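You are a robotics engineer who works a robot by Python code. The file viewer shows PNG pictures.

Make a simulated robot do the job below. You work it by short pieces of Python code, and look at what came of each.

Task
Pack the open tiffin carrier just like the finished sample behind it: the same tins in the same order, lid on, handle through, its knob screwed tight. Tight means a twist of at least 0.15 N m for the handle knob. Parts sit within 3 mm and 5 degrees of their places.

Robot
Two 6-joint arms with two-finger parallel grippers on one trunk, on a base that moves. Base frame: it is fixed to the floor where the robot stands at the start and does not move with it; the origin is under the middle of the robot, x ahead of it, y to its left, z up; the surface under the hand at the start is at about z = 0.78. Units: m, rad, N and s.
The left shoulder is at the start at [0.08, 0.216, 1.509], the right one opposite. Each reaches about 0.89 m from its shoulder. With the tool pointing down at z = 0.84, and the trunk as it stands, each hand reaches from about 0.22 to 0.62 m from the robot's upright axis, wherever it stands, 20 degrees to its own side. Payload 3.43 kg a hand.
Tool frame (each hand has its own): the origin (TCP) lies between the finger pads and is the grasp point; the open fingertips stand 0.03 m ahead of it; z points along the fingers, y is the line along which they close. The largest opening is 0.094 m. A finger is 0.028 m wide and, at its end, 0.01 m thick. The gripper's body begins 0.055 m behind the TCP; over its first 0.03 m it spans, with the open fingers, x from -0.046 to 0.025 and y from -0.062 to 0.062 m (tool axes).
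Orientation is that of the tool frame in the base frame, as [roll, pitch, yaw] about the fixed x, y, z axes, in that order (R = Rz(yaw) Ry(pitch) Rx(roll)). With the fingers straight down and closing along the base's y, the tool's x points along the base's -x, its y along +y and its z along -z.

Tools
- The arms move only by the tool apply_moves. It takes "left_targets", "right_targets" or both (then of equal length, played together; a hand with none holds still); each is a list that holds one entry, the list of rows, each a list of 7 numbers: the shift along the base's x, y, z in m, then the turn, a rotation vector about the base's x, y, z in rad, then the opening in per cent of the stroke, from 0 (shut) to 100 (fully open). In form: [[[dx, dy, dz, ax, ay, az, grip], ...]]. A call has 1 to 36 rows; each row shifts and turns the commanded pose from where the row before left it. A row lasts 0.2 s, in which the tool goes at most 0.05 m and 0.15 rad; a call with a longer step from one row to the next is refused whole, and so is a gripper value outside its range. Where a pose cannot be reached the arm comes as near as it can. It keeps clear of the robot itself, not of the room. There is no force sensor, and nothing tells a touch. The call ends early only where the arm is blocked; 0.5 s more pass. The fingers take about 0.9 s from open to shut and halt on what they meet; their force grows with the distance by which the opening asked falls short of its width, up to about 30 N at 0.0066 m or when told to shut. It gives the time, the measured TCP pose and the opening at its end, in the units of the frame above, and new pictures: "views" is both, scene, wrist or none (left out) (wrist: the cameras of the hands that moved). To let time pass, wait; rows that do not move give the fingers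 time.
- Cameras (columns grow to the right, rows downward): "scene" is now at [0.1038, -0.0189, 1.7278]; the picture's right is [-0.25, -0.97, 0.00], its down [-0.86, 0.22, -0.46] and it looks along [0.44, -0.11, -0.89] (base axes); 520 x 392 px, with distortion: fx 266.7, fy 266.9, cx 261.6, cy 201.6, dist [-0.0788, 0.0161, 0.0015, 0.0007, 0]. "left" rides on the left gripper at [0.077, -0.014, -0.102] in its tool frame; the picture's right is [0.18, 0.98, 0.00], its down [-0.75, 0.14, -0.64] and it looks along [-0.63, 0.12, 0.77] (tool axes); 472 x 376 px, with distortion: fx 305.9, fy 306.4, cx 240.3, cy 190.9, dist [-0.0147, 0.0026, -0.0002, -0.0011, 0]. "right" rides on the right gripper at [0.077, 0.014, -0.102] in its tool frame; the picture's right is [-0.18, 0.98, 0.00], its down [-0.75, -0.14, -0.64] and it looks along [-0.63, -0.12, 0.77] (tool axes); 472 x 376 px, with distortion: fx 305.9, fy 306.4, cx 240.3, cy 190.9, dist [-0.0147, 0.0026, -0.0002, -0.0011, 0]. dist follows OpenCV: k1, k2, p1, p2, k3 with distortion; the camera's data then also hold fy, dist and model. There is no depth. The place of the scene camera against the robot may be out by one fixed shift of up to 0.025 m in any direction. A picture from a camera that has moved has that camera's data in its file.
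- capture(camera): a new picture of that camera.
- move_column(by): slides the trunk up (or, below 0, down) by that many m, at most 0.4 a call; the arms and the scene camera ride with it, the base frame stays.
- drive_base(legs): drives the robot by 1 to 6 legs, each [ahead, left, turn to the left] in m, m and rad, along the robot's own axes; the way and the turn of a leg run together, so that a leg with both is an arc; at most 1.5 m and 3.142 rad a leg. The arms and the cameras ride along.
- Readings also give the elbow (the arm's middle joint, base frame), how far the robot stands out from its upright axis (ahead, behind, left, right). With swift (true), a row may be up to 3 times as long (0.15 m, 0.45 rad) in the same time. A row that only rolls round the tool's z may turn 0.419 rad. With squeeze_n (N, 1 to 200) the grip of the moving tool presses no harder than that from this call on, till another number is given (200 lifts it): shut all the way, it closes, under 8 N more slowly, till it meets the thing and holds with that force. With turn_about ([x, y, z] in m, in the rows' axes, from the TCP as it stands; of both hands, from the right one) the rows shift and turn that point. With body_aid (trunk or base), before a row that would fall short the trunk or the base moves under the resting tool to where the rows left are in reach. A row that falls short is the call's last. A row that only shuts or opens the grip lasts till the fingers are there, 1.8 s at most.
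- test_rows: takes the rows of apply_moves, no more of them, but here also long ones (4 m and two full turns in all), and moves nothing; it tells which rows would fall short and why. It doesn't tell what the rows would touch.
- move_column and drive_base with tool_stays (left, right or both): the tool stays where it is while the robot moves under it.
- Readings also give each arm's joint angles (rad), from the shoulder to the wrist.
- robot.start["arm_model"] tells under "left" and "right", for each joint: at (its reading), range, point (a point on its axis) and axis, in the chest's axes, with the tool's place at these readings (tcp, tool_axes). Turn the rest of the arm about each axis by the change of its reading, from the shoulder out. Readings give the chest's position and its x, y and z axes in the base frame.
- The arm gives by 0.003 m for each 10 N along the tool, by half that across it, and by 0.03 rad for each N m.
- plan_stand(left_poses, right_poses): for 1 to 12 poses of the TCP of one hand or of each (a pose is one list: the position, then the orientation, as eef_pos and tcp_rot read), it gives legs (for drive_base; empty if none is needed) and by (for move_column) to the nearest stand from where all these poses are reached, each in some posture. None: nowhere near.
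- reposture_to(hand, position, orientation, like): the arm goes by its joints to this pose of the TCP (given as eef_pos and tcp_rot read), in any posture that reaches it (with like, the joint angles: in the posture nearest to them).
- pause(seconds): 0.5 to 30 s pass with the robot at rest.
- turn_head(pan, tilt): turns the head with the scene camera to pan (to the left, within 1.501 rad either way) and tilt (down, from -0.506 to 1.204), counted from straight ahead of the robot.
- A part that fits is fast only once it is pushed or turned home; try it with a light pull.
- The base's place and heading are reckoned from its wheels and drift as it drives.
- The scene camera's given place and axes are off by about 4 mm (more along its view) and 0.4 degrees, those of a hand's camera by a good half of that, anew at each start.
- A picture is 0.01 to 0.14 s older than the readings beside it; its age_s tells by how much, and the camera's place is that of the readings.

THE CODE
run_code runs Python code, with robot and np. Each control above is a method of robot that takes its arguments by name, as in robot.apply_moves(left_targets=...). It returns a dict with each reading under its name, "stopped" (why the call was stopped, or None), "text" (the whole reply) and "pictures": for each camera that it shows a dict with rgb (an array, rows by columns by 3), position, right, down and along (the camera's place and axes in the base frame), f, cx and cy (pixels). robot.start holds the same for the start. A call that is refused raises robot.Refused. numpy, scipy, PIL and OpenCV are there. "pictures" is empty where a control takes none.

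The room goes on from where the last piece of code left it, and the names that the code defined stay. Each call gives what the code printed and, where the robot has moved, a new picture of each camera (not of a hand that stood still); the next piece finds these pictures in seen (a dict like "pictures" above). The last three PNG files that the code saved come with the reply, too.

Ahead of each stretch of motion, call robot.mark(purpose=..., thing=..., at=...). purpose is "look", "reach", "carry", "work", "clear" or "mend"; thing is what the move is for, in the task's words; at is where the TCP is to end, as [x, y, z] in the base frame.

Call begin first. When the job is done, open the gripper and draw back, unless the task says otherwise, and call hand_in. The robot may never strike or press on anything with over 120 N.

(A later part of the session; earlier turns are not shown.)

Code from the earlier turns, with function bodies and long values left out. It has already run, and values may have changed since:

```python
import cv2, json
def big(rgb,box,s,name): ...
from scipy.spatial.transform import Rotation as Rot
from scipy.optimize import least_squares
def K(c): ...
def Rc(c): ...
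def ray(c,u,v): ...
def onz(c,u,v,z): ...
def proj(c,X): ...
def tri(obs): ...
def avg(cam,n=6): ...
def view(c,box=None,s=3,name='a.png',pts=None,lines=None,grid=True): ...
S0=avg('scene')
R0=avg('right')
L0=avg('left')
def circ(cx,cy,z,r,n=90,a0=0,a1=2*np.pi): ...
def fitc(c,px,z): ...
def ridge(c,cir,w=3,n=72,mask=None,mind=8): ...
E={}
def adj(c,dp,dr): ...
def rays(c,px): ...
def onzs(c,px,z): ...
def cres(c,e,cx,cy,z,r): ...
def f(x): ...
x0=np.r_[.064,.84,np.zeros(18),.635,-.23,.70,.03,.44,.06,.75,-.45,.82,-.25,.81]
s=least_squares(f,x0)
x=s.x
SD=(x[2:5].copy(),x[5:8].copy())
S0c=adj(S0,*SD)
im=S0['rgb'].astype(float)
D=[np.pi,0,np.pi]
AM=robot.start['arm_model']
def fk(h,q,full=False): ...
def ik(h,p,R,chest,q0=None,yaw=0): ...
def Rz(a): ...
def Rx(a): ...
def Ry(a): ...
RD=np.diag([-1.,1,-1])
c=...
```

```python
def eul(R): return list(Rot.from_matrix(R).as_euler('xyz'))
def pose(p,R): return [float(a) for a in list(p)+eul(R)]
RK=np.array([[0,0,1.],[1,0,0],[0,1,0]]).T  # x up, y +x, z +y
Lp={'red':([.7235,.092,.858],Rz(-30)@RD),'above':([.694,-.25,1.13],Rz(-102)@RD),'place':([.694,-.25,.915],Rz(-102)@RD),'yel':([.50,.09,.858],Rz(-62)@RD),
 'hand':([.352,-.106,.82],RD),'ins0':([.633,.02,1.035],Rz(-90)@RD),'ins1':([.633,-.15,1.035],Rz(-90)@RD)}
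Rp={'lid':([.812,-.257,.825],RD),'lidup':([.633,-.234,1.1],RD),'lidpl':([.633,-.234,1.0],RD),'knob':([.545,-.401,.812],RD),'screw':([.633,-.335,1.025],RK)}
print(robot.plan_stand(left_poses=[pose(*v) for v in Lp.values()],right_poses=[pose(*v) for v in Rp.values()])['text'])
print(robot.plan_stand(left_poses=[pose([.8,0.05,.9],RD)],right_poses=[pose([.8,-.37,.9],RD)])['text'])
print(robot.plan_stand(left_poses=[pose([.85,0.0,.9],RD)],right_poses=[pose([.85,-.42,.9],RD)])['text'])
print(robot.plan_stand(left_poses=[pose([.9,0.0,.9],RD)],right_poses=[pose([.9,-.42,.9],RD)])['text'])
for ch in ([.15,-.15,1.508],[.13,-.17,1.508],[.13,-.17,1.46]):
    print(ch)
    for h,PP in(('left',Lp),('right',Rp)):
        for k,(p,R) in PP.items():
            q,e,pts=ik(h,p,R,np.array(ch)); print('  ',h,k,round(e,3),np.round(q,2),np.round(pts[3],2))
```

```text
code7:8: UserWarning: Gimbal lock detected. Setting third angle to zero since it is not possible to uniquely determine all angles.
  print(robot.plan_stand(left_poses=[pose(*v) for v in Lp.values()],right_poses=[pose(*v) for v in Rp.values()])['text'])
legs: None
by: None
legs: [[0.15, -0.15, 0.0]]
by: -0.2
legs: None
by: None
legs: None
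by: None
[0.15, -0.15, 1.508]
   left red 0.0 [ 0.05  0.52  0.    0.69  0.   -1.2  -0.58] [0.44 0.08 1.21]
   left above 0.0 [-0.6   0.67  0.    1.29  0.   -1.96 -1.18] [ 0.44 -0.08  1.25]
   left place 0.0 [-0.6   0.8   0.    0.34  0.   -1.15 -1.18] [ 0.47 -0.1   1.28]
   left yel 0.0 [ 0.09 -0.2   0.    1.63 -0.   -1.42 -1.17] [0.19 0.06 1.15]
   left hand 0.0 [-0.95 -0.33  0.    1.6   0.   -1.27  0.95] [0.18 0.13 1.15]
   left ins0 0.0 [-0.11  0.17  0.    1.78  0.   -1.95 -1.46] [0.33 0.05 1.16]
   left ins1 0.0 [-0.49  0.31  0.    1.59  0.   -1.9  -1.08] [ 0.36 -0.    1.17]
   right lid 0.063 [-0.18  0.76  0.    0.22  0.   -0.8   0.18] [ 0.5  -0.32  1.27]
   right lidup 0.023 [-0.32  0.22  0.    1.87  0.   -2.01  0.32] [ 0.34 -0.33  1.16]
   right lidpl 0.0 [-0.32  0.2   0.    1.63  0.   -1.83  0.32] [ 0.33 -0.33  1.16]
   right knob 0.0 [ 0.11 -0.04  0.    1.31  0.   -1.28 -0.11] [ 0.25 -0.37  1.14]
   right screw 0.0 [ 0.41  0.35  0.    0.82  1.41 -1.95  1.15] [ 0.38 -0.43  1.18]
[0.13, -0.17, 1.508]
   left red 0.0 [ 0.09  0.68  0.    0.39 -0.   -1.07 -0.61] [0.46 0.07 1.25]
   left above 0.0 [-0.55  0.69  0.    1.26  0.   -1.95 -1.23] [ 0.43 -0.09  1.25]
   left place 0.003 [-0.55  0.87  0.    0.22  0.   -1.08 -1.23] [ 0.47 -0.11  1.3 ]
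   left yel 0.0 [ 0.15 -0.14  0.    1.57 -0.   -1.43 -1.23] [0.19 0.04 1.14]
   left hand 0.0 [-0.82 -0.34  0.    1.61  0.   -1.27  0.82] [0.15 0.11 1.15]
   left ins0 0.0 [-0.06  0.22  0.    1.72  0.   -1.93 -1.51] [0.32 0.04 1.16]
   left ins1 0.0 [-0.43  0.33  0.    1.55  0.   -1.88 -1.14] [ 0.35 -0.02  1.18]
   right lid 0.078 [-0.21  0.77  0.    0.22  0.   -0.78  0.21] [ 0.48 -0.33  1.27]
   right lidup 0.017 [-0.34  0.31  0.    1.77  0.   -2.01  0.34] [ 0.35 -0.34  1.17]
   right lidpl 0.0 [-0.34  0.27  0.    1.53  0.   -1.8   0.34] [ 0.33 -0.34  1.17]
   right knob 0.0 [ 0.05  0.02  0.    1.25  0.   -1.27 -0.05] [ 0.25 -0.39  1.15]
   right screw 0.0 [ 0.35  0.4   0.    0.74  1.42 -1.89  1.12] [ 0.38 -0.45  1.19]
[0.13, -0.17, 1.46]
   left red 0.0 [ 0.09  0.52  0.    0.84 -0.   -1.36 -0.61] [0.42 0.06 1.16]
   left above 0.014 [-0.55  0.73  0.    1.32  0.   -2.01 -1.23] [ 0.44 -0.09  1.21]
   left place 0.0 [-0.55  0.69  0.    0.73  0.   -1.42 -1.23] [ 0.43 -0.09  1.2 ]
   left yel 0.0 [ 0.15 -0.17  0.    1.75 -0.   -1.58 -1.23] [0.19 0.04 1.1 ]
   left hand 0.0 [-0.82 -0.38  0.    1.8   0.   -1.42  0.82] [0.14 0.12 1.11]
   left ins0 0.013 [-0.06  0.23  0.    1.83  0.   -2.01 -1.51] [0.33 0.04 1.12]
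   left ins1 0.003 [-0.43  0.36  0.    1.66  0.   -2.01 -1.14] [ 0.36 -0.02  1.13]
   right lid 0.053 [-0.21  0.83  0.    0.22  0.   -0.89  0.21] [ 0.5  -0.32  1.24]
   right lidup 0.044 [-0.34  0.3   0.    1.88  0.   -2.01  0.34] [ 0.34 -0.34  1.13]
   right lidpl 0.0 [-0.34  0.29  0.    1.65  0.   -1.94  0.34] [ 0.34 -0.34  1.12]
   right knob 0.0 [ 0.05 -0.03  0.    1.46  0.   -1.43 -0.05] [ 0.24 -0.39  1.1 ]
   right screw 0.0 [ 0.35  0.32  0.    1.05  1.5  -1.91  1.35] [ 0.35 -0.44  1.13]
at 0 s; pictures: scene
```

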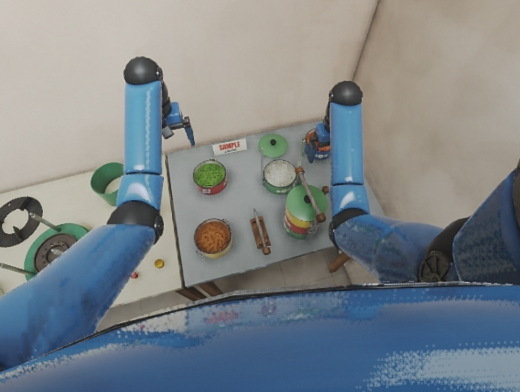

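```python
LOG=[]
def keys(r): return {k:v for k,v in r.items() if k not in('text','pictures')}
robot.mark(purpose='reach',thing='red tin',at=[0.78,-0.067,1.147])
r=robot.drive_base(legs=[[0,-0.165,0]]); print(r['text']); LOG.append(keys(r))
S1=avg('scene');R1=avg('right');L1=avg('left')
view(S1,(110,110,330,300),5,'a.png');view(L1,None,2,'b.png');view(R1,None,2,'c.png')
```

```text
time_s: 2.2
left_eef_pos: [0.6308, -0.0714, 1.1462]
left_tcp_rot: [3.141, 0.0, 3.138]
left_gripper_width: 0.0937
left_joint angles: [-0.211, 0.689, 0.0, 1.312, 0.0, -2.002, 0.211]
left_elbow: [0.3335, -0.0035, 1.255]
right_eef_pos: [0.5365, -0.5115, 1.066]
right_tcp_rot: [3.14, 0.0, 3.14]
right_gripper_width: 0.0938
right_joint angles: [0.272, 0.377, 0.0, 1.587, 0.0, -1.962, -0.272]
right_elbow: [0.2392, -0.4271, 1.1851]
trunk travel left (down, up): [-0.84, 0.0]
robot x, y, heading: [-0.0043, -0.1645, -0.002]
stands out: [0.678, 0.332, 0.308, 0.408]
chest position: [0.0002, -0.1671, 1.5091]
chest axes: [[1.0, -0.0014, -0.0003], [0.0014, 1.0, 0.0017], [0.0003, -0.0017, 1.0]]
head pan, tilt: [-0.251, 1.093]
at 2 s; pictures: scene, right, left, a.png, b.png, c.png
```

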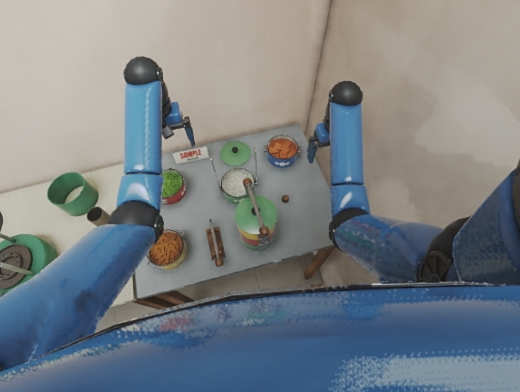

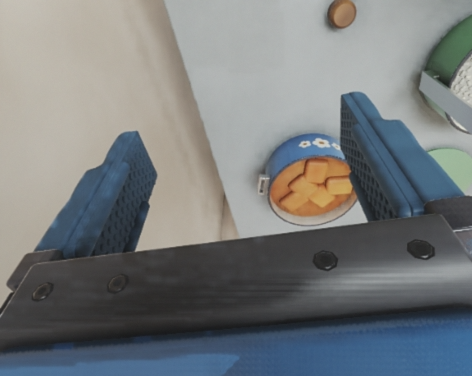

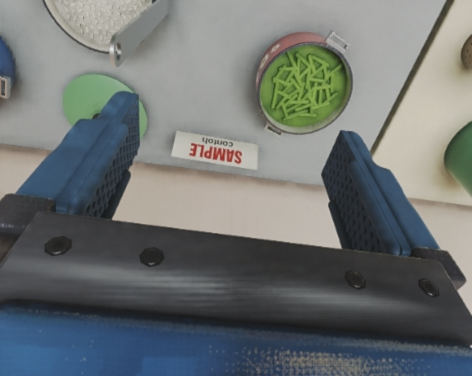

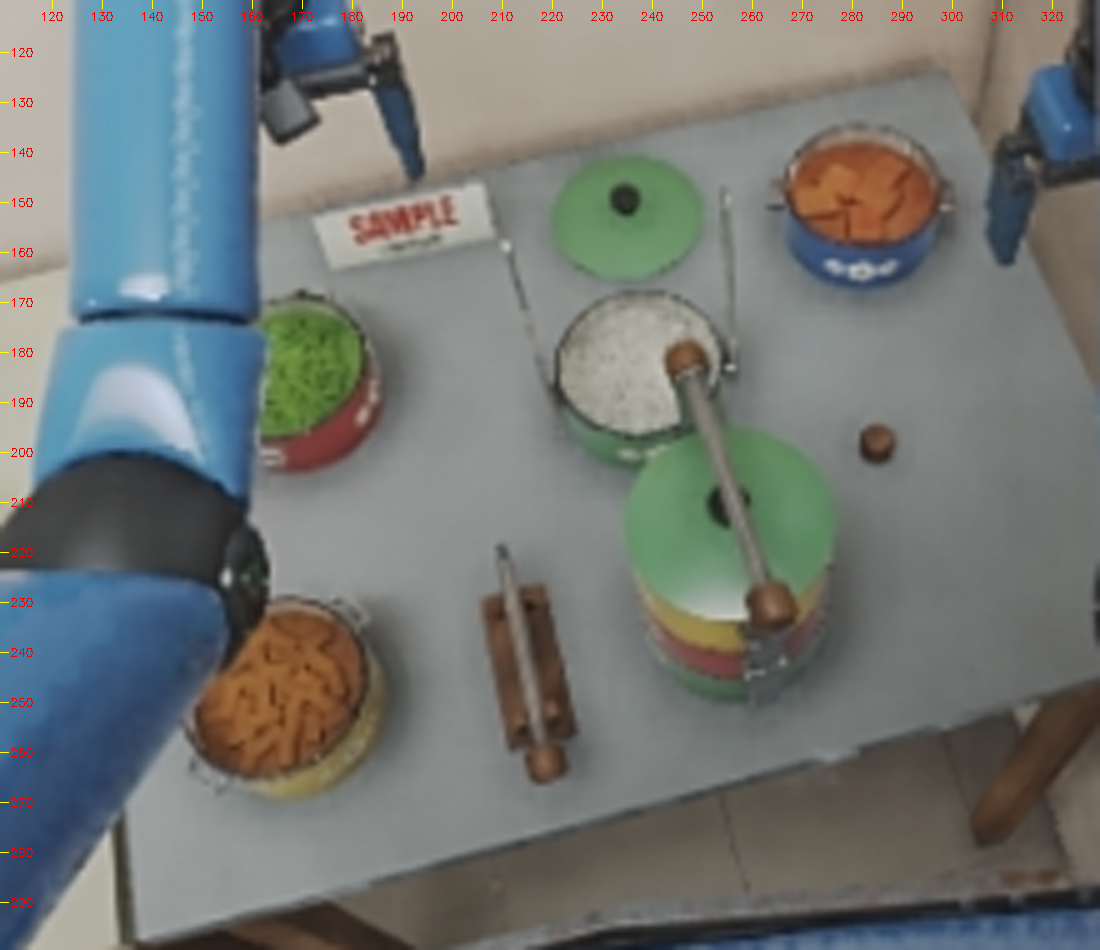

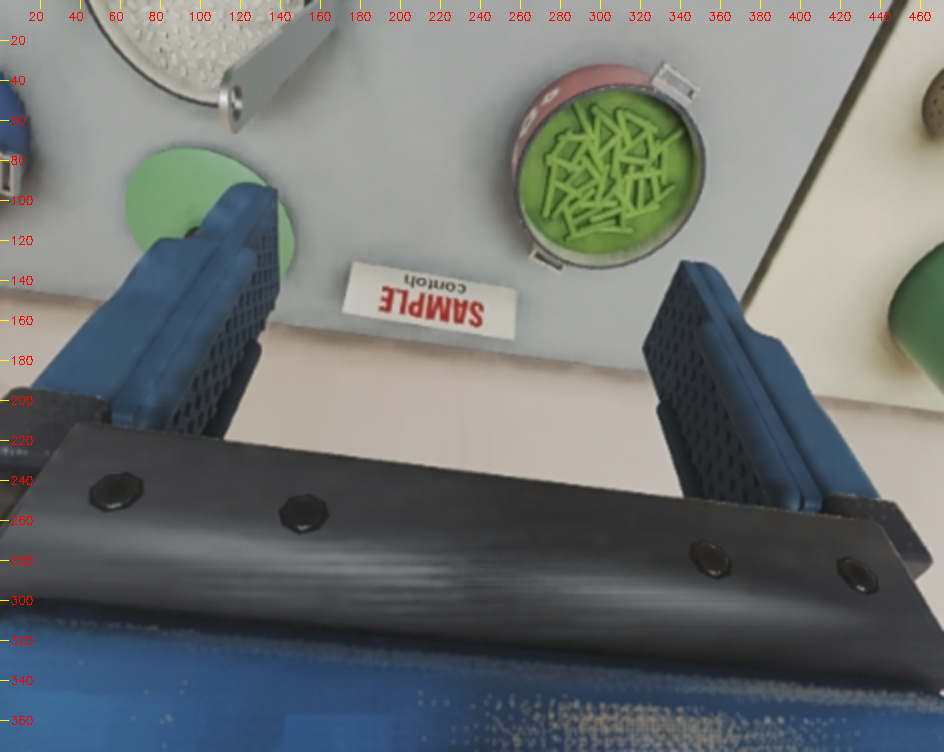

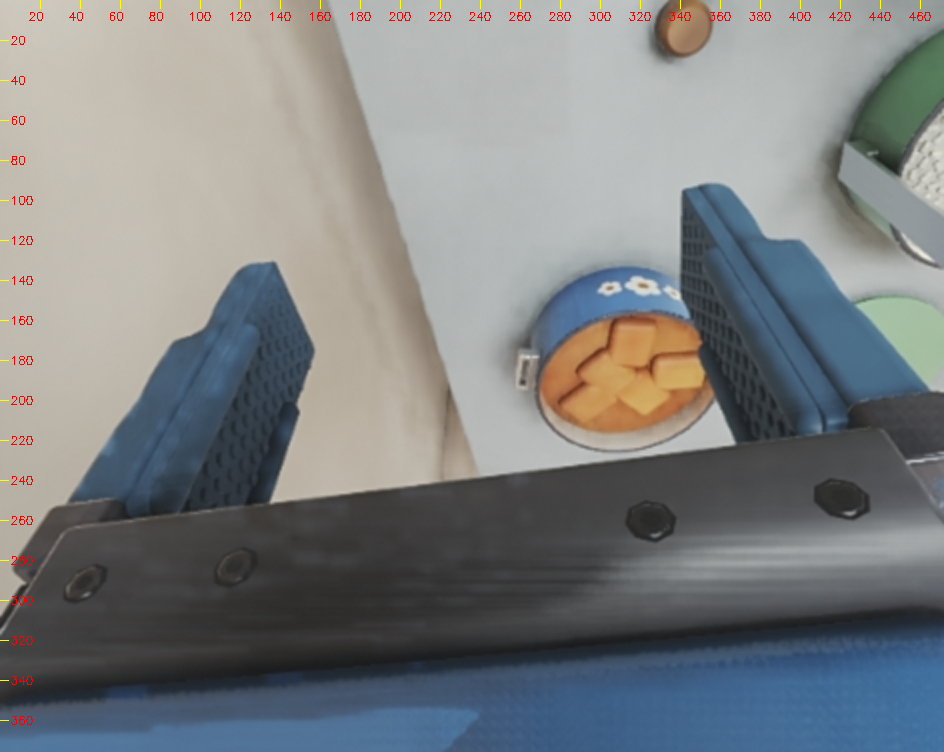

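```python
view(L1,(70,0,190,90),9,'a.png')
r=robot.drive_base(legs=[[0.148,0,0]]); print(r['text']); LOG.append(keys(r))
S2=avg('scene');R2=avg('right');L2=avg('left')
view(S2,(130,130,350,310),5,'b.png')
view(S1,(190,140,300,275),8,'c.png')
```

```text
time_s: 4.5
left_eef_pos: [0.7756, -0.068, 1.1466]
left_tcp_rot: [-3.14, 0.0, 3.138]
left_gripper_width: 0.0937
left_joint angles: [-0.211, 0.689, 0.0, 1.312, 0.0, -2.002, 0.211]
left_elbow: [0.4822, -0.0037, 1.2542]
right_eef_pos: [0.6826, -0.5098, 1.0679]
right_tcp_rot: [3.141, 0.0, 3.14]
right_gripper_width: 0.0938
right_joint angles: [0.272, 0.377, 0.0, 1.585, 0.0, -1.962, -0.272]
right_elbow: [0.3862, -0.426, 1.1847]
trunk travel left (down, up): [-0.84, 0.0]
robot x, y, heading: [0.1458, -0.1647, -0.001]
stands out: [0.677, 0.363, 0.308, 0.406]
chest position: [0.1453, -0.165, 1.5084]
chest axes: [[1.0, -0.0014, 0.0008], [0.0014, 1.0, 0.0], [-0.0008, 0.0, 1.0]]
head pan, tilt: [-0.251, 1.093]
at 4 s; pictures: scene, right, left, a.png, b.png, c.png
```

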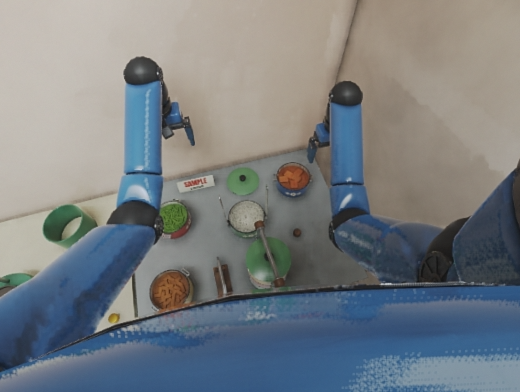

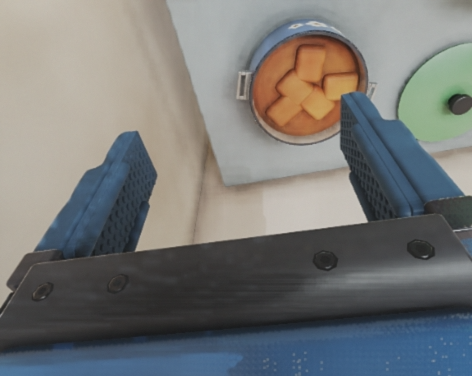

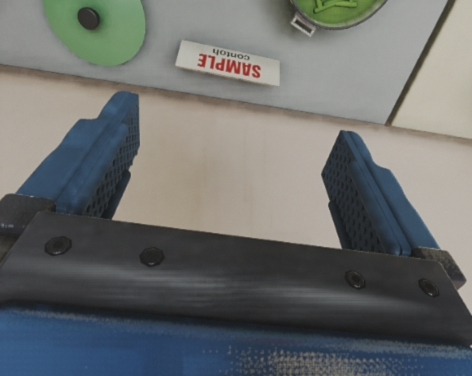

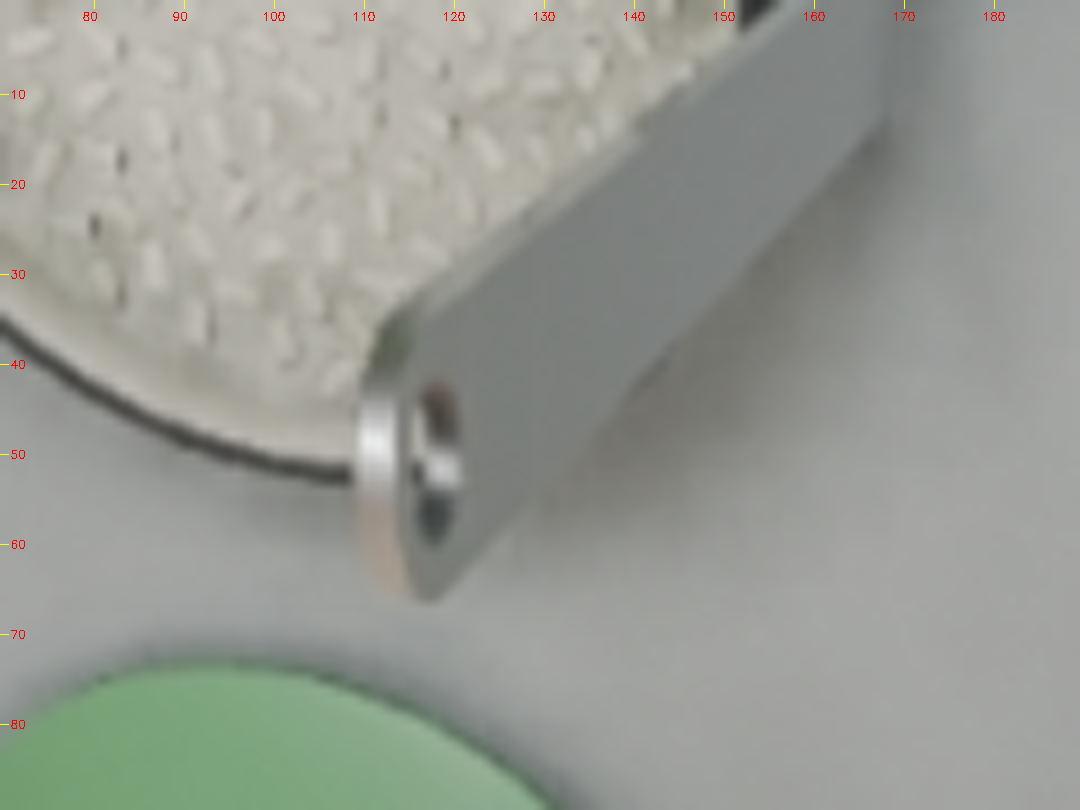

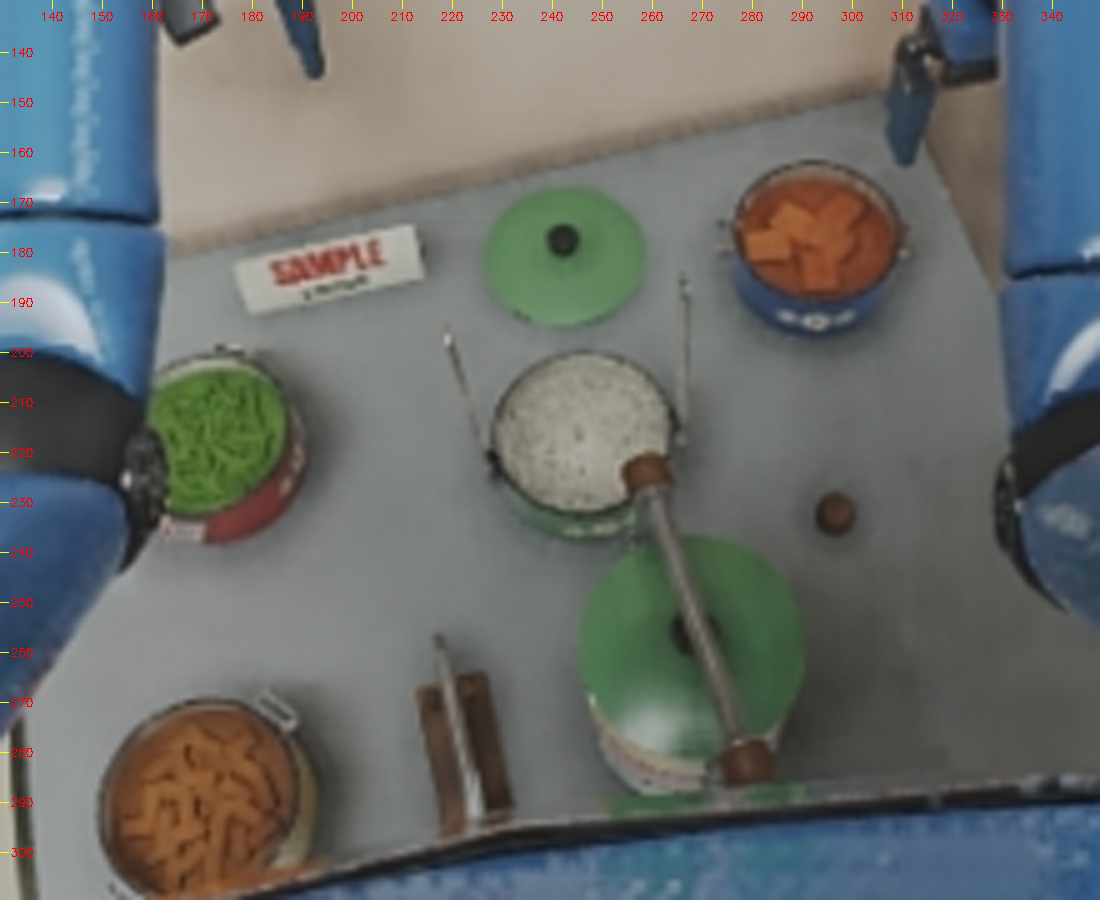

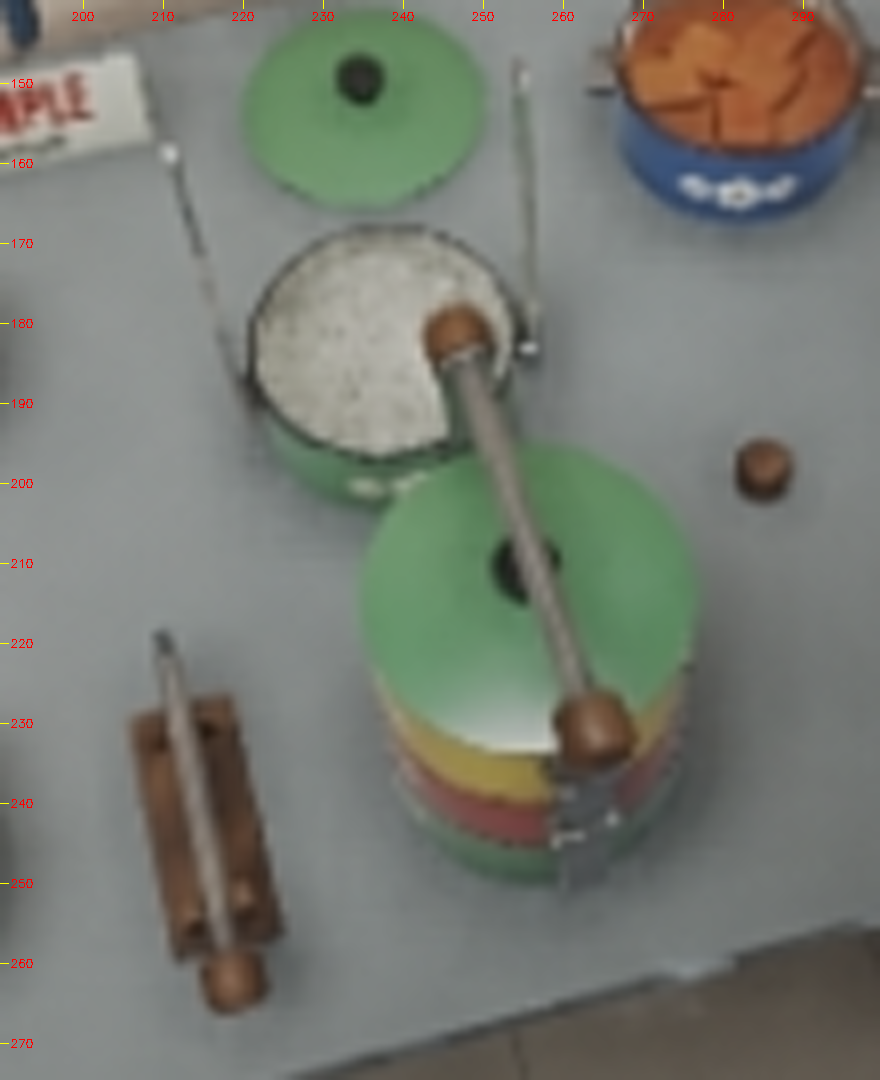

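```python
view(L1,(160,20,370,180),5,'a.png');view(L2,(30,0,400,110),3,'b.png');view(R2,(225,0,472,160),4,'c.png')
```

```text
at 4 s; pictures: a.png, b.png, c.png
```

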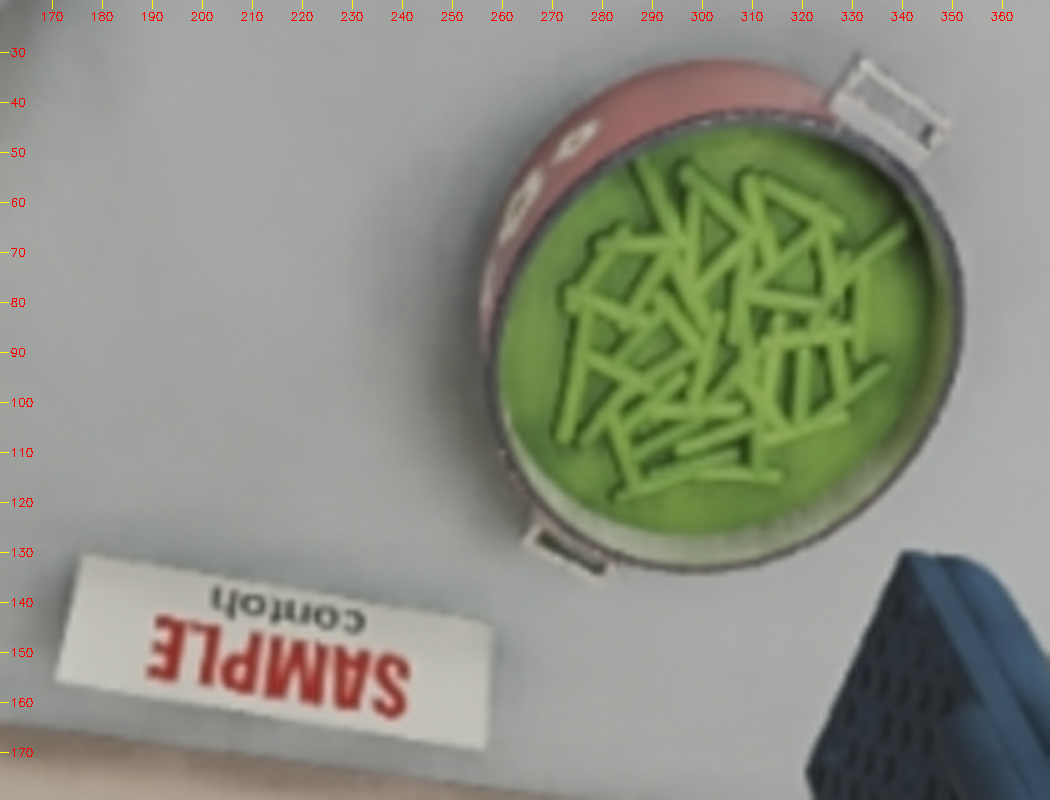

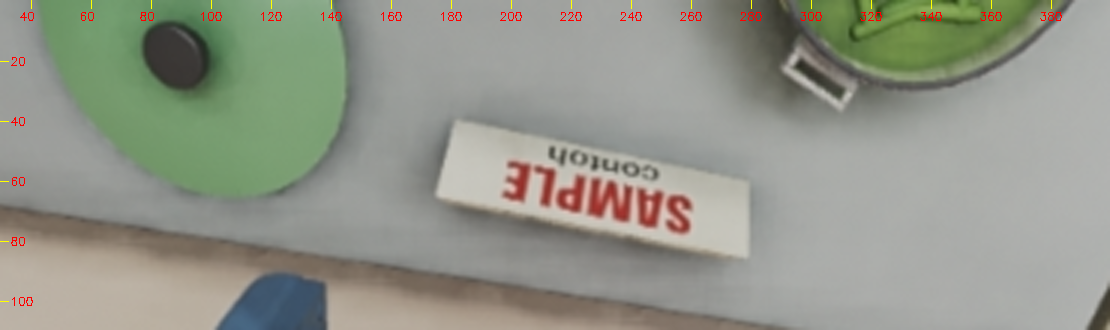

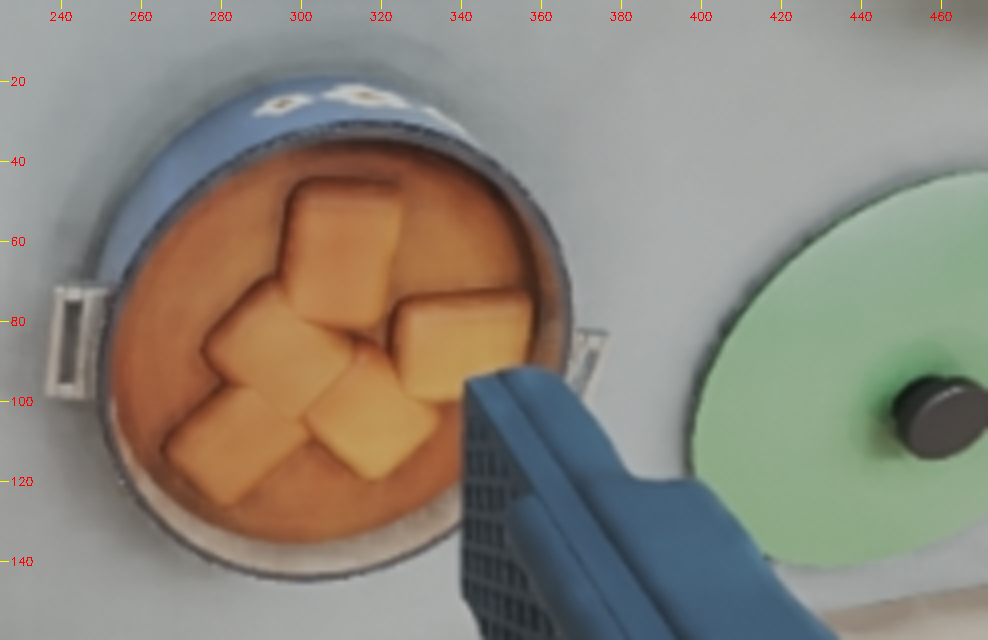

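```python
class BA:
    def __init__(s): s.v={}; s.pr={}; s.pics={}; s.obs={}
    def add(s,n,val,sig=None,mean=None):
        val=np.atleast_1d(np.array(val,float)); s.v[n]=val.copy()
        if sig is not None: s.pr[n]=((val.copy() if mean is None else np.array(mean,float)),np.broadcast_to(np.array(sig,float),val.shape))
    def pic(s,n,c,kind,stand=None,sp=.001,sr=.0012):
        s.pics[n]=(c,kind,stand); s.add('p'+n,np.zeros(6),[sp]*3+[sr]*3)
    def cam(s,n,v=None):
        v=v or s.v; c,kind,stand=s.pics[n]; R=Rc(c); m=v['m'+kind]; p=v['p'+n]
        pos=np.array(c['position'])+R@m[:3]+p[:3]; R=Rot.from_rotvec(p[3:]).as_matrix()@R@Rot.from_rotvec(m[3:]).as_matrix()
        if stand is not None:
            b=v[stand]; Y=Rz(np.degrees(b[2])); pos=Y@pos+[b[0],b[1],0]; R=Y@R
        c2=dict(c); c2['position']=pos; c2['right'],c2['down'],c2['along']=R.T; return c2
    def fix(s,c,kind):
        R=Rc(c); m=s.v['m'+kind]; c2=dict(c); c2['position']=np.array(c['position'])+R@m[:3]
        c2['right'],c2['down'],c2['along']=(R@Rot.from_rotvec(m[3:]).as_matrix()).T; return c2
    def solve(s,verbose=True):
        ns=list(s.v); off=np.cumsum([0]+[len(s.v[n]) for n in ns])
        un=lambda x:{n:x[off[i]:off[i+1]] for i,n in enumerate(ns)}
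        def parts(x):
            v=un(x); C={n:s.cam(n,v) for n in s.pics}
            return v,{k:np.ravel(fn(v,C)) for k,fn in s.obs.items()}
        def f(x):
            v,o=parts(x); return np.concatenate(list(o.values())+[(v[n]-m)/sg for n,(m,sg) in s.pr.items()])
        r=least_squares(f,np.concatenate([s.v[n] for n in ns]),x_scale=1e-3,loss='soft_l1',f_scale=2,max_nfev=40)
        s.v={k:a.copy() for k,a in un(r.x).items()}
        s.sd=un(np.sqrt(np.abs(np.diag(np.linalg.pinv(r.jac.T@r.jac)))))
        if verbose: print('cost',round(r.cost,1),{k:round(float(np.sqrt(np.mean(a**2))),1) for k,a in parts(r.x)[1].items() if np.sqrt(np.mean(a**2))>1.3})
    def show(s,*ns):
        for n in ns or [n for n in s.v if n[0]!='p']: print(n,s.v[n],'+-',np.round(s.sd[n]*1000,1))
B=BA()
B.add('mS',np.zeros(6),[.015]*3+[.005]*3);B.add('mL',np.zeros(6),[.002]*3+[.003]*3);B.add('mR',np.zeros(6),[.002]*3+[.003]*3)
B.add('b0',np.zeros(3),[.005,.005,.005]);B.add('b1',np.zeros(3),[.004,.004,.004])
for n,c in dict(S0=S0,S1=S1,S2=S2,L0=L0,L1=L1,L2=L2,R0=R0,R1=R1,R2=R2).items():
    B.pic(n,c,n[0],None if n[1]=='2' else 'b'+n[1],sp=.0015)
B.add('rim',[.0631,.843]); 
for k,p in dict(g=(.632,-.235),r=(.703,.032),y=(.4475,.062),b=(.753,-.447)).items(): B.add('c'+k,p)
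def add_rim(pic,k,e,sig=.5,dz=None):
    sg=sig*max(1,np.sqrt(len(e)/20))
    B.obs['rim'+k+pic]=lambda v,C:cres(C[pic],e,*v['c'+k],v['rim'][1]+(0 if dz is None else v[dz][0]),v['rim'][0])/sg
def add_pt(name,obs,init=None,sig=.6):
    if name not in B.v: B.add(name,init if init is not None else tri([(B.cam(p),*uv) for p,uv in obs.items()])[0])
    for p,uv in obs.items():
        B.obs[name+p]=(lambda p,uv:lambda v,C:(proj(C[p],v[name])[0]-uv)/sig)(p,np.array(uv))
for k,e in E.items(): add_rim(k[1]+'0',k[0],e)
def auto_rim(pic,k,px=None,mask=None,w=None,z=None):
    c=B.cam(pic); z=z or B.v['rim'][1]
    cir=fitc(c,px,z) if px else (*B.v['c'+k],z,B.v['rim'][0])
    H,W=c['rgb'].shape[:2]
    m=lambda u,v:3<u<W-4 and 3<v<H-4 and (mask is None or mask(u,v))
    for it in range(2):
        e=ridge(c,cir,w=w or (2 if pic[0]=='S' else 3),mask=m,mind=5)
        rr=np.abs(cres(c,e,*fitc(c,e,z))); e=e[rr<max(.6,2.5*np.median(rr))]; cir=fitc(c,e,z)
    return e
add_rim('L1','r',auto_rim('L1','r',[(257.5,92),(308,43),(351.5,82),(299,133)]))
add_rim('L1','g',auto_rim('L1','g',[(45,2),(70,35.5),(90,48),(107,52)],mask=lambda u,v:u<108))
add_rim('L2','r',auto_rim('L2','r',[(292,2),(310,23),(335,29.5),(365,20),(385,2)]))
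add_rim('R2','b',auto_rim('R2','b',[(250.5,100),(315,31),(366.5,78),(303,144)],mask=lambda u,v:not(u>337 and v>88)))
add_rim('R1','b',auto_rim('R1','b',[(269.5,194),(290,165),(319,156),(308,225),(345,211)],mask=lambda u,v:u<343))
add_rim('S1','g',auto_rim('S1','g',[(221.2,185),(238,168),(236,196.8),(252,176)],mask=lambda u,v:u<242 or v<176))
add_rim('S2','g',auto_rim('S2','g',[(228.3,217),(246,199.8),(264,214),(246,231.7)],mask=lambda u,v:u<253 or v<218))
add_rim('S1','b',auto_rim('S1','b',[(266.7,148),(282,134.5),(297.5,148),(283,158.5)]))
add_rim('S2','b',auto_rim('S2','b',[(276.7,176),(292,162),(309,177),(293,189.3)]))
add_rim('S2','y',auto_rim('S2','y',[(150,292),(171,269.8),(189.5,288),(157,306)],mask=lambda u,v:v<300))
add_rim('S2','r',auto_rim('S2','r',[(163,203),(175,200.3),(187.7,214),(170,232.7)],mask=lambda u,v:u>164))
add_pt('sgA',dict(L1=(176,130.5),L2=(181.3,39.5),S1=(208.7,157),S2=(214.7,185)))
add_pt('sgB',dict(L1=(258.2,144.2),L2=(279.5,59.8),S1=(176,163.3),S2=(179.7,192.5),S0=(215.3,154.8)))
add_pt('sgC',dict(L1=(256.7,169.5),L2=(279.2,85.7),S1=(172,152.8),S2=(176,182)))
add_pt('sgD',dict(L1=(170.7,155.7),L2=(175,65.2),S1=(206.5,146),S2=(212.6,174.5),S0=(245.4,137.7)))
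add_pt('lidk',dict(L2=(88.3,19),R0=(325.8,208.3),R2=(461.5,106),S0=(272.7,141.3),S1=(234.6,149),S2=(242.3,177.3)),sig=.8)
add_pt('knob',dict(R0=(191.7,45),R1=(343.5,14.5),S0=(325.3,188.6),S1=(285.2,197.4),S2=(297,231.7)),sig=.8)
add_pt('e1',dict(L0=(197.3,3.2),L1=(331.7,30.7)));add_pt('e2',dict(L0=(219.6,17.3),L1=(350,44.7)))
add_pt('e3',dict(L0=(152,107.8),L1=(264.5,128.3),L2=(290.3,23.2)));add_pt('e4',dict(L0=(170.3,118.3),L1=(280.7,136.3),L2=(310.5,36.3)))
add_pt('stL',dict(L1=(111.5,54),S0=(261.8,147),S1=(210.5,157.6),S2=(219,196.8)),sig=1.)
add_pt('stR',dict(S0=(303.6,139),S1=(254.8,148.5),S2=(266.5,186)),sig=1.)
add_pt('htip',dict(S0=(253.7,208.3),S1=(209.9,218.8),S2=(217.2,256.7)))
add_pt('hhead',dict(S0=(266,250.5),S1=(218.8,262.2)))
add_pt('sk1',dict(S0=(299.5,169.8),S1=(246.8,181.3),S2=(258.8,224),R0=(416,50)),sig=1.5)
add_pt('sk2',dict(S0=(320.5,217.3),S1=(263.8,230.8),S2=(279.2,282)))
B.solve();B.show()
```

```text
cost 93.0 {}
mS [ 0.0148  0.0108  0.0098 -0.0043 -0.0063  0.0001] +- [4.3 4.1 5.1 3.5 3.7 2.4]
mL [ 0.0001  0.001  -0.0016 -0.0017  0.0006  0.0007] +- [1.9 1.8 1.7 2.7 2.7 2.4]
mR [ 0.0002 -0.0007  0.0014 -0.0014 -0.0039 -0.0012] +- [1.9 1.7 1.7 2.2 2.9 2.4]
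b0 [-0.0014 -0.0006  0.0012] +- [1.7 2.1 2.1]
b1 [ 0.0009  0.0008 -0.0002] +- [1.7 1.8 1.9]
rim [0.0635 0.8414] +- [0.5 3.2]
cg [ 0.6328 -0.2351] +- [1.9 2. ]
cr [0.701  0.0328] +- [2.1 3. ]
cy [0.4436 0.0619] +- [2.5 3.3]
cb [ 0.7537 -0.4485] +- [2.2 2.2]
sgA [ 0.8252 -0.1439  0.7842] +- [3.1 2.3 5.3]
sgB [ 0.8261 -0.0009  0.7853] +- [3.1 3.  5.2]
sgC [ 0.8468 -0.0006  0.8323] +- [3.3 3.  5.1]
sgD [ 0.8462 -0.1444  0.8305] +- [3.2 2.3 4.8]
lidk [ 0.8147 -0.2581  0.8134] +- [2.6 2.1 3.8]
knob [ 0.5452 -0.401   0.7985] +- [2.3 2.1 4.3]
e1 [0.6228 0.0458 0.8295] +- [2.2 3.1 4.3]
e2 [0.6327 0.074  0.8321] +- [2.2 3.3 4.3]
e3 [ 0.7692 -0.0065  0.8297] +- [2.4 2.8 4.1]
e4 [0.7779 0.0214 0.8332] +- [2.5 3.  3.9]
stL [ 0.6346 -0.1627  1.0191] +- [2.7 2.6 5.1]
stR [ 0.6331 -0.3084  1.0204] +- [10.2  4.3 14.4]
htip [ 0.5209 -0.1044  0.8139] +- [ 5.3  2.8 12. ]
hhead [ 0.3541 -0.1079  0.8116] +- [ 5.8  3.  16.9]
sk1 [ 0.5163 -0.2567  1.0187] +- [2.7 2.9 4.9]
sk2 [ 0.3529 -0.2675  1.0123] +- [3.6 2.8 7.7]
at 4 s; pictures: none, as the robot has not moved
```

```python
def depth_on_wall(c,u,v,cen,r):
    d=ray(c,u,v);o=c['position']; a=d[:2]@d[:2]; b=2*d[:2]@(o[:2]-cen); cc=(o[:2]-cen)@(o[:2]-cen)-r*r
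    t=(-b+np.sqrt(b*b-4*a*cc))/(2*a); return o+t*d
for pic,k,uv in [('L1','r',(299,126.6)),('L0','r',(186,107.6)),('R0','b',(202,229)),('R2','b',(303,135)),('S0','y',(212,221)),('S0','r',(210,163))]:
    print(pic,k,[depth_on_wall(B.cam(pic),*uv,B.v['c'+k],r)[2].round(4) for r in(.0625,.0615)])
a=(B.v['e3']+B.v['e4'])/2; b=(B.v['e1']+B.v['e2'])/2
print(np.degrees(np.arctan2(*(a-b)[[1,0]])),np.linalg.norm(a-b),(a+b)/2,np.linalg.norm(B.v['e1']-B.v['e2']))
c=B.cam('R2')
for uv in [(238.6,71.3),(236.2,99.3),(241.5,74.5),(245.3,74.5),(239.5,96),(243.5,96)]:
    X=onz(c,*uv,.831)[:2]-B.v['cb']; print(uv,Rz(-72.7)[:2,:2]@X)
c=B.cam('L1')
for uv in [(114,33),(117.5,66),(118,41.5),(117.7,60.3),(109.3,50),(113.5,50)]:
    d=ray(c,*uv); print(uv,c['position']+d*(-0.1612-c['position'][1])/d[1])
# fingertip corners in tool frame, nominal camera
def toolpose(r,h): return np.array(r[h+'_eef_pos']),Rot.from_euler('xyz',r[h+'_tcp_rot']).as_matrix()
def nomcam(h):
    s=1 if h=='left' else -1
    c=dict(L0); c['position']=np.array([.077,-.014*s,-.102]); c['right']=np.array([.1834*s,.983,0]); c['down']=np.array([-.7528,.1408*s,-.6431]); c['along']=np.array([-.6322,.1175*s,.7658]); return c
for h,c0 in(('left',L2),('right',R2)):
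    c=nomcam(h); c['rgb']=c0['rgb']
    Ls=[[[x,y,z] for x,z in[(.014,-.03),(.014,.03),(-.014,.03),(-.014,-.03)]] for y in(-.04685,.04685)]
    view(c,(80,70,400,230),4,h+'.png',lines=Ls)
```

```text
L1 r [np.float64(0.8221), np.float64(0.8239)]
L0 r [np.float64(0.8199), np.float64(0.822)]
R0 b [np.float64(0.8228), np.float64(0.8237)]
R2 b [np.float64(0.8213), np.float64(0.8229)]
S0 y [np.float64(0.8216), np.float64(0.8238)]
S0 r [np.float64(0.8211), np.float64(0.8225)]
-19.784442666757997 0.1549273174167069 [0.7006 0.0337 0.8311] 0.02997885243961378
(238.6, 71.3) [-0.0777  0.0126]
(236.2, 99.3) [-0.077  -0.0192]
(241.5, 74.5) [-0.0742  0.0096]
(245.3, 74.5) [-0.0701  0.01  ]
(239.5, 96) [-0.0737 -0.0149]
(243.5, 96) [-0.0691 -0.0143]
(114, 33) [ 0.6212 -0.1612  1.0149]
(117.5, 66) [ 0.6451 -0.1612  1.0122]
(118, 41.5) [ 0.6288 -0.1612  1.0074]
(117.7, 60.3) [ 0.6413 -0.1612  1.0109]
(109.3, 50) [ 0.6293 -0.1612  1.0271]
(113.5, 50) [ 0.6317 -0.1612  1.0185]
at 4 s; pictures: left.png, right.png
```

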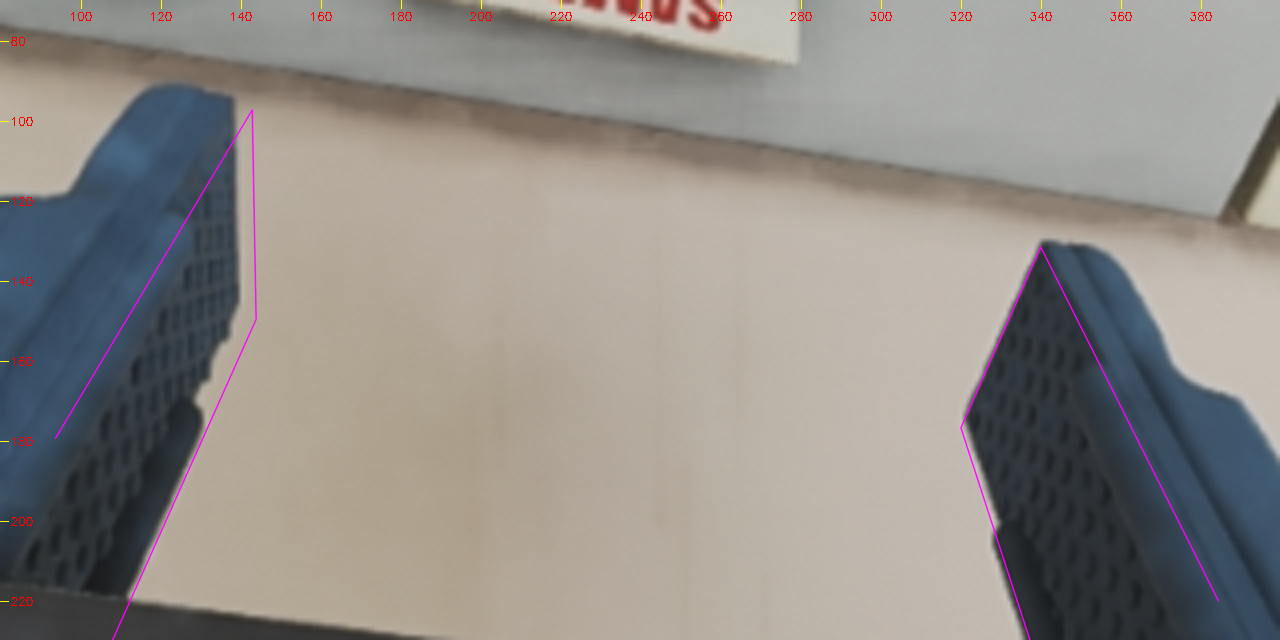

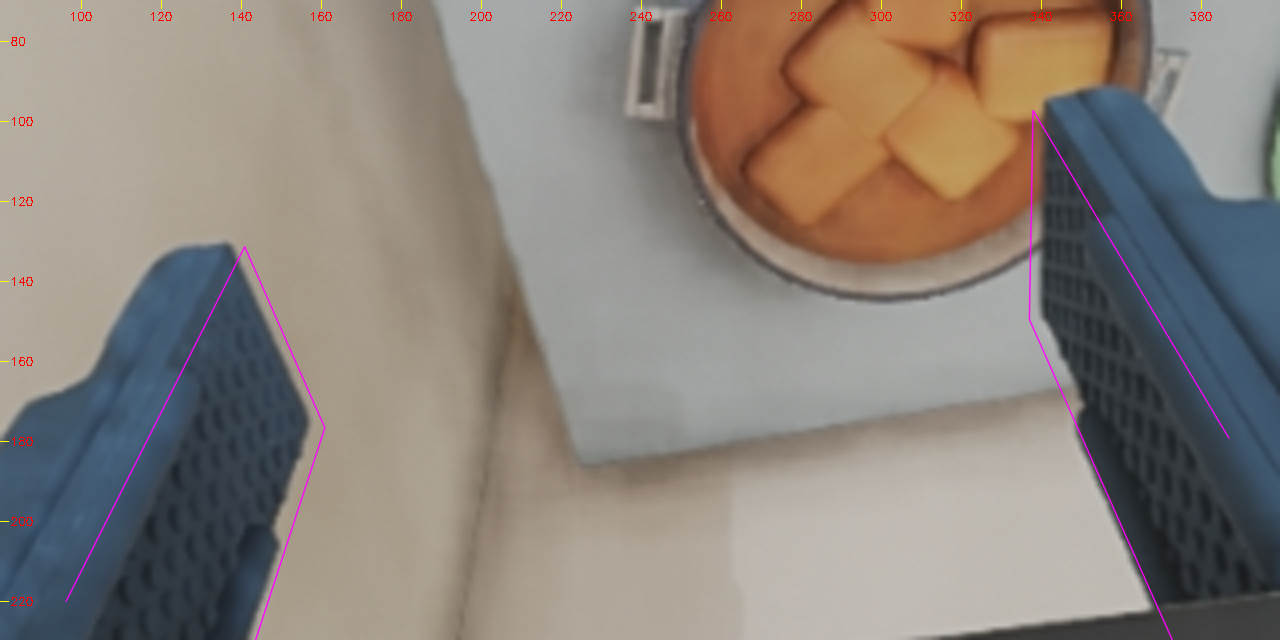

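```python
B.add('fing',[.047,.014,.03],[.001,.0007,.0007])
def fingobs(h,obs,gap=None):
    def fn(v,C):
        c=nomcam(h); R=Rc(c); m=v['m'+h[0].upper()]; c['position']=c['position']+R@m[:3]
        c['right'],c['down'],c['along']=(R@Rot.from_rotvec(m[3:]).as_matrix()).T
        g,w,z=v['fing']
        return np.array([proj(c,[sx*w,sy*g,z])[0]-uv for (sx,sy),uv in obs.items()])/.8
    B.obs['fing'+h]=fn
fingobs('left',{(1,-1):(138.3,94.3),(-1,-1):(139.3,145.5),(1,1):(340.3,130),(-1,1):(320.8,174.7)})
fingobs('right',{(1,-1):(137.3,130.6),(-1,-1):(156.7,175.3),(1,1):(341.1,94.8),(-1,1):(340.2,148)})
B.solve();B.show('mL','mR','fing','rim','cr','cg','cy','stL','stR','sgA')
CH=np.array([.1458,-.165,1.5085])
CMD={'left':[CH+[.6305,.0975,-.3618],RD.copy(),100.],'right':[CH+[.5372,-.3440,-.4415],RD.copy(),100.]}
from scipy.interpolate import CubicSpline, PchipInterpolator
def path(h,wps,n=None,vmax=.04,wmax=.12,ease=True):
    """wps: list of (p,R,grip) ; smooth path from the commanded pose"""
    p0,R0_,g0=CMD[h]; Ps=[p0]+[np.array(w[0],float) for w in wps]; Rs=[R0_]; Gs=[g0]
    for w in wps:
        Rs.append(Rs[-1] if w[1] is None else w[1]); Gs.append(Gs[-1] if len(w)<3 or w[2] is None else w[2])
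    d=[max(np.linalg.norm(Ps[i+1]-Ps[i])/vmax,Rot.from_matrix(Rs[i+1]@Rs[i].T).magnitude()/wmax,1e-3) for i in range(len(wps))]
    T=np.r_[0,np.cumsum(d)]
    if n is None: n=int(np.ceil(T[-1]*1.05))+(1 if ease and T[-1]>1.5 else 0)
    w=np.ones(n)
    if ease and n>=3: w[0]=w[-1]=.5
    ts=np.minimum(np.cumsum(w)/w.sum()*T[-1],T[-1])
    from scipy.spatial.transform import Slerp
    pp=PchipInterpolator(T,np.array(Ps))(ts); rr=Slerp(T,Rot.from_matrix(np.array(Rs)))(ts).as_matrix(); gg=np.interp(ts,T,Gs)
    return [(pp[i],rr[i],gg[i]) for i in range(n)]
def torows(h,pth):
    p,R,_=CMD[h]; rows=[]
    for q,Q,g in pth:
        rows.append([float(a) for a in np.r_[q-p,Rot.from_matrix(Q@R.T).as_rotvec(),g]]); p,R=q,Q
    return rows
def mkargs(L,R):
    if L and R:
        n=max(len(L),len(R)); L=L+[L[-1]]*(n-len(L)); R=R+[R[-1]]*(n-len(R))
    a={}
    if L: a['left_targets']=[torows('left',L)]
    if R: a['right_targets']=[torows('right',R)]
    return a
def test(L=None,R=None): print(robot.test_rows(**mkargs(L,R))['text'])
def go(L=None,R=None,**kw):
    global last
    r=robot.apply_moves(**mkargs(L,R),**kw); last=r; LOG.append(keys(r))
    if r['stopped']: print('STOPPED',r['text'])
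    for h,p in(('left',L),('right',R)):
        if p:
            CMD[h]=list(p[-1]); pm,Rm=toolpose(r,h)
            print(h,'at',pm,'err mm',np.round((pm-CMD[h][0])*1000,1),'mrad',np.round(Rot.from_matrix(Rm@CMD[h][1].T).as_rotvec()*1000,1),'w',r[h+'_gripper_width'],'q',r[h+'_joint angles'])
    print('t',r['time_s'],'trunk',r['trunk travel left (down, up)'])
    return r
def lookat(h,cam,target,uv,ydir):
    c=nomcam(h); dt=ray(c,*uv); d=np.array(target)-cam; d/=np.linalg.norm(d)
    R=Rot.align_vectors([d,ydir],[dt,[0,1,0]],weights=[1e4,1])[0].as_matrix()
    return np.array(cam)-R@c['position'],R
pv,Rv=lookat('right',np.array([.39,-.258,1.17]),[.634,-.236,1.02],(240,95),[0,1,0]); print(pv,np.degrees(eul(Rv)))
q,e,pts=ik('right',pv,Rv,CH); print(q,e,pts)
def segd(p,a,b):
    t=np.clip((p-a)@(b-a)/((b-a)@(b-a)),0,1); return np.linalg.norm(p-a-t*(b-a))
corn=[pv+Rv@[x,y,z] for x in(-.046,.025) for y in(-.062,.062) for z in(-.055,-.085)]+[pv+Rv@[0,y,.03] for y in(-.057,.057)]
for z in(1.11,1.05,.98,.915):
    q,e,pl=ik('left',[.696,-.244,z],Rz(-98)@RD,CH); print(z,e,np.round(q,2),min(segd(c,pl[3],pl[5]) for c in corn),segd(pts[5],pl[3],pl[5]),segd(pts[5],pl[1],pl[3]))
print(np.array(corn))
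```

```text
cost 95.9 {}
mL [ 0.0006  0.001  -0.0004 -0.0018  0.0008 -0.0005] +- [0.5 0.6 1.4 2.6 2.6 2. ]
mR [ 0.0009  0.0002  0.0016 -0.0009 -0.0039 -0.0017] +- [0.5 0.6 1.4 2.1 2.7 2. ]
fing [0.0481 0.0138 0.03  ] +- [0.5 0.2 0.7]
rim [0.0635 0.8413] +- [0.3 2.2]
cr [0.7014 0.0331] +- [1.5 1.7]
cg [ 0.6336 -0.2347] +- [1.4 1.2]
cy [0.4441 0.062 ] +- [1.7 2. ]
stL [ 0.6353 -0.1622  1.0189] +- [2.3 2.  4.9]
stR [ 0.6338 -0.3079  1.0203] +- [10.1  4.  14.4]
sgA [ 0.8258 -0.1433  0.784 ] +- [2.4 1.5 4.5]
[ 0.513  -0.2537  1.1327] [ 174.518    36.3023 -176.036 ]
[-0.5314 -0.356   0.      2.4995 -0.1782 -1.5265  0.382 ] 5.377108436876673e-13 [[ 0.2253 -0.3805  1.6106]
 [ 0.2254 -0.3805  1.5087]
 [ 0.1927 -0.3997  1.4068]
 [ 0.1464 -0.427   1.1561]
 [ 0.2374 -0.3735  1.1802]
 [ 0.3938 -0.2816  1.2972]
 [ 0.4345 -0.2721  1.241 ]]
1.11 2.590539893834797e-12 [-0.56  0.63  0.    1.29  0.   -1.93 -1.15] 0.07906709912377662 0.19608390884087967 0.2141748869070647
1.05 6.076634915018904e-12 [-0.56  0.6   0.    1.16  0.   -1.76 -1.15] 0.06742432414776614 0.2011526483905289 0.2192932870668972
0.98 3.975109031774092e-14 [-0.56  0.61  0.    0.92  0.   -1.53 -1.15] 0.05914247797242546 0.20616256386485238 0.21746235780161338
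0.915 1.0843035610115406e-08 [-0.56  0.73  0.    0.49  0.   -1.22 -1.15] 0.05902902385248388 0.19909864653701487 0.20122054460466646
[[ 0.5257 -0.3199  1.1993]
 [ 0.5083 -0.324   1.2233]
 [ 0.5102 -0.1973  1.2088]
 [ 0.4928 -0.2014  1.2329]
 [ 0.4686 -0.3239  1.1572]
 [ 0.4512 -0.328   1.1813]
 [ 0.4531 -0.2012  1.1668]
 [ 0.4357 -0.2053  1.1908]
 [ 0.5375 -0.306   1.1042]
 [ 0.5233 -0.1932  1.113 ]]
at 4 s; pictures: none, as the robot has not moved
```

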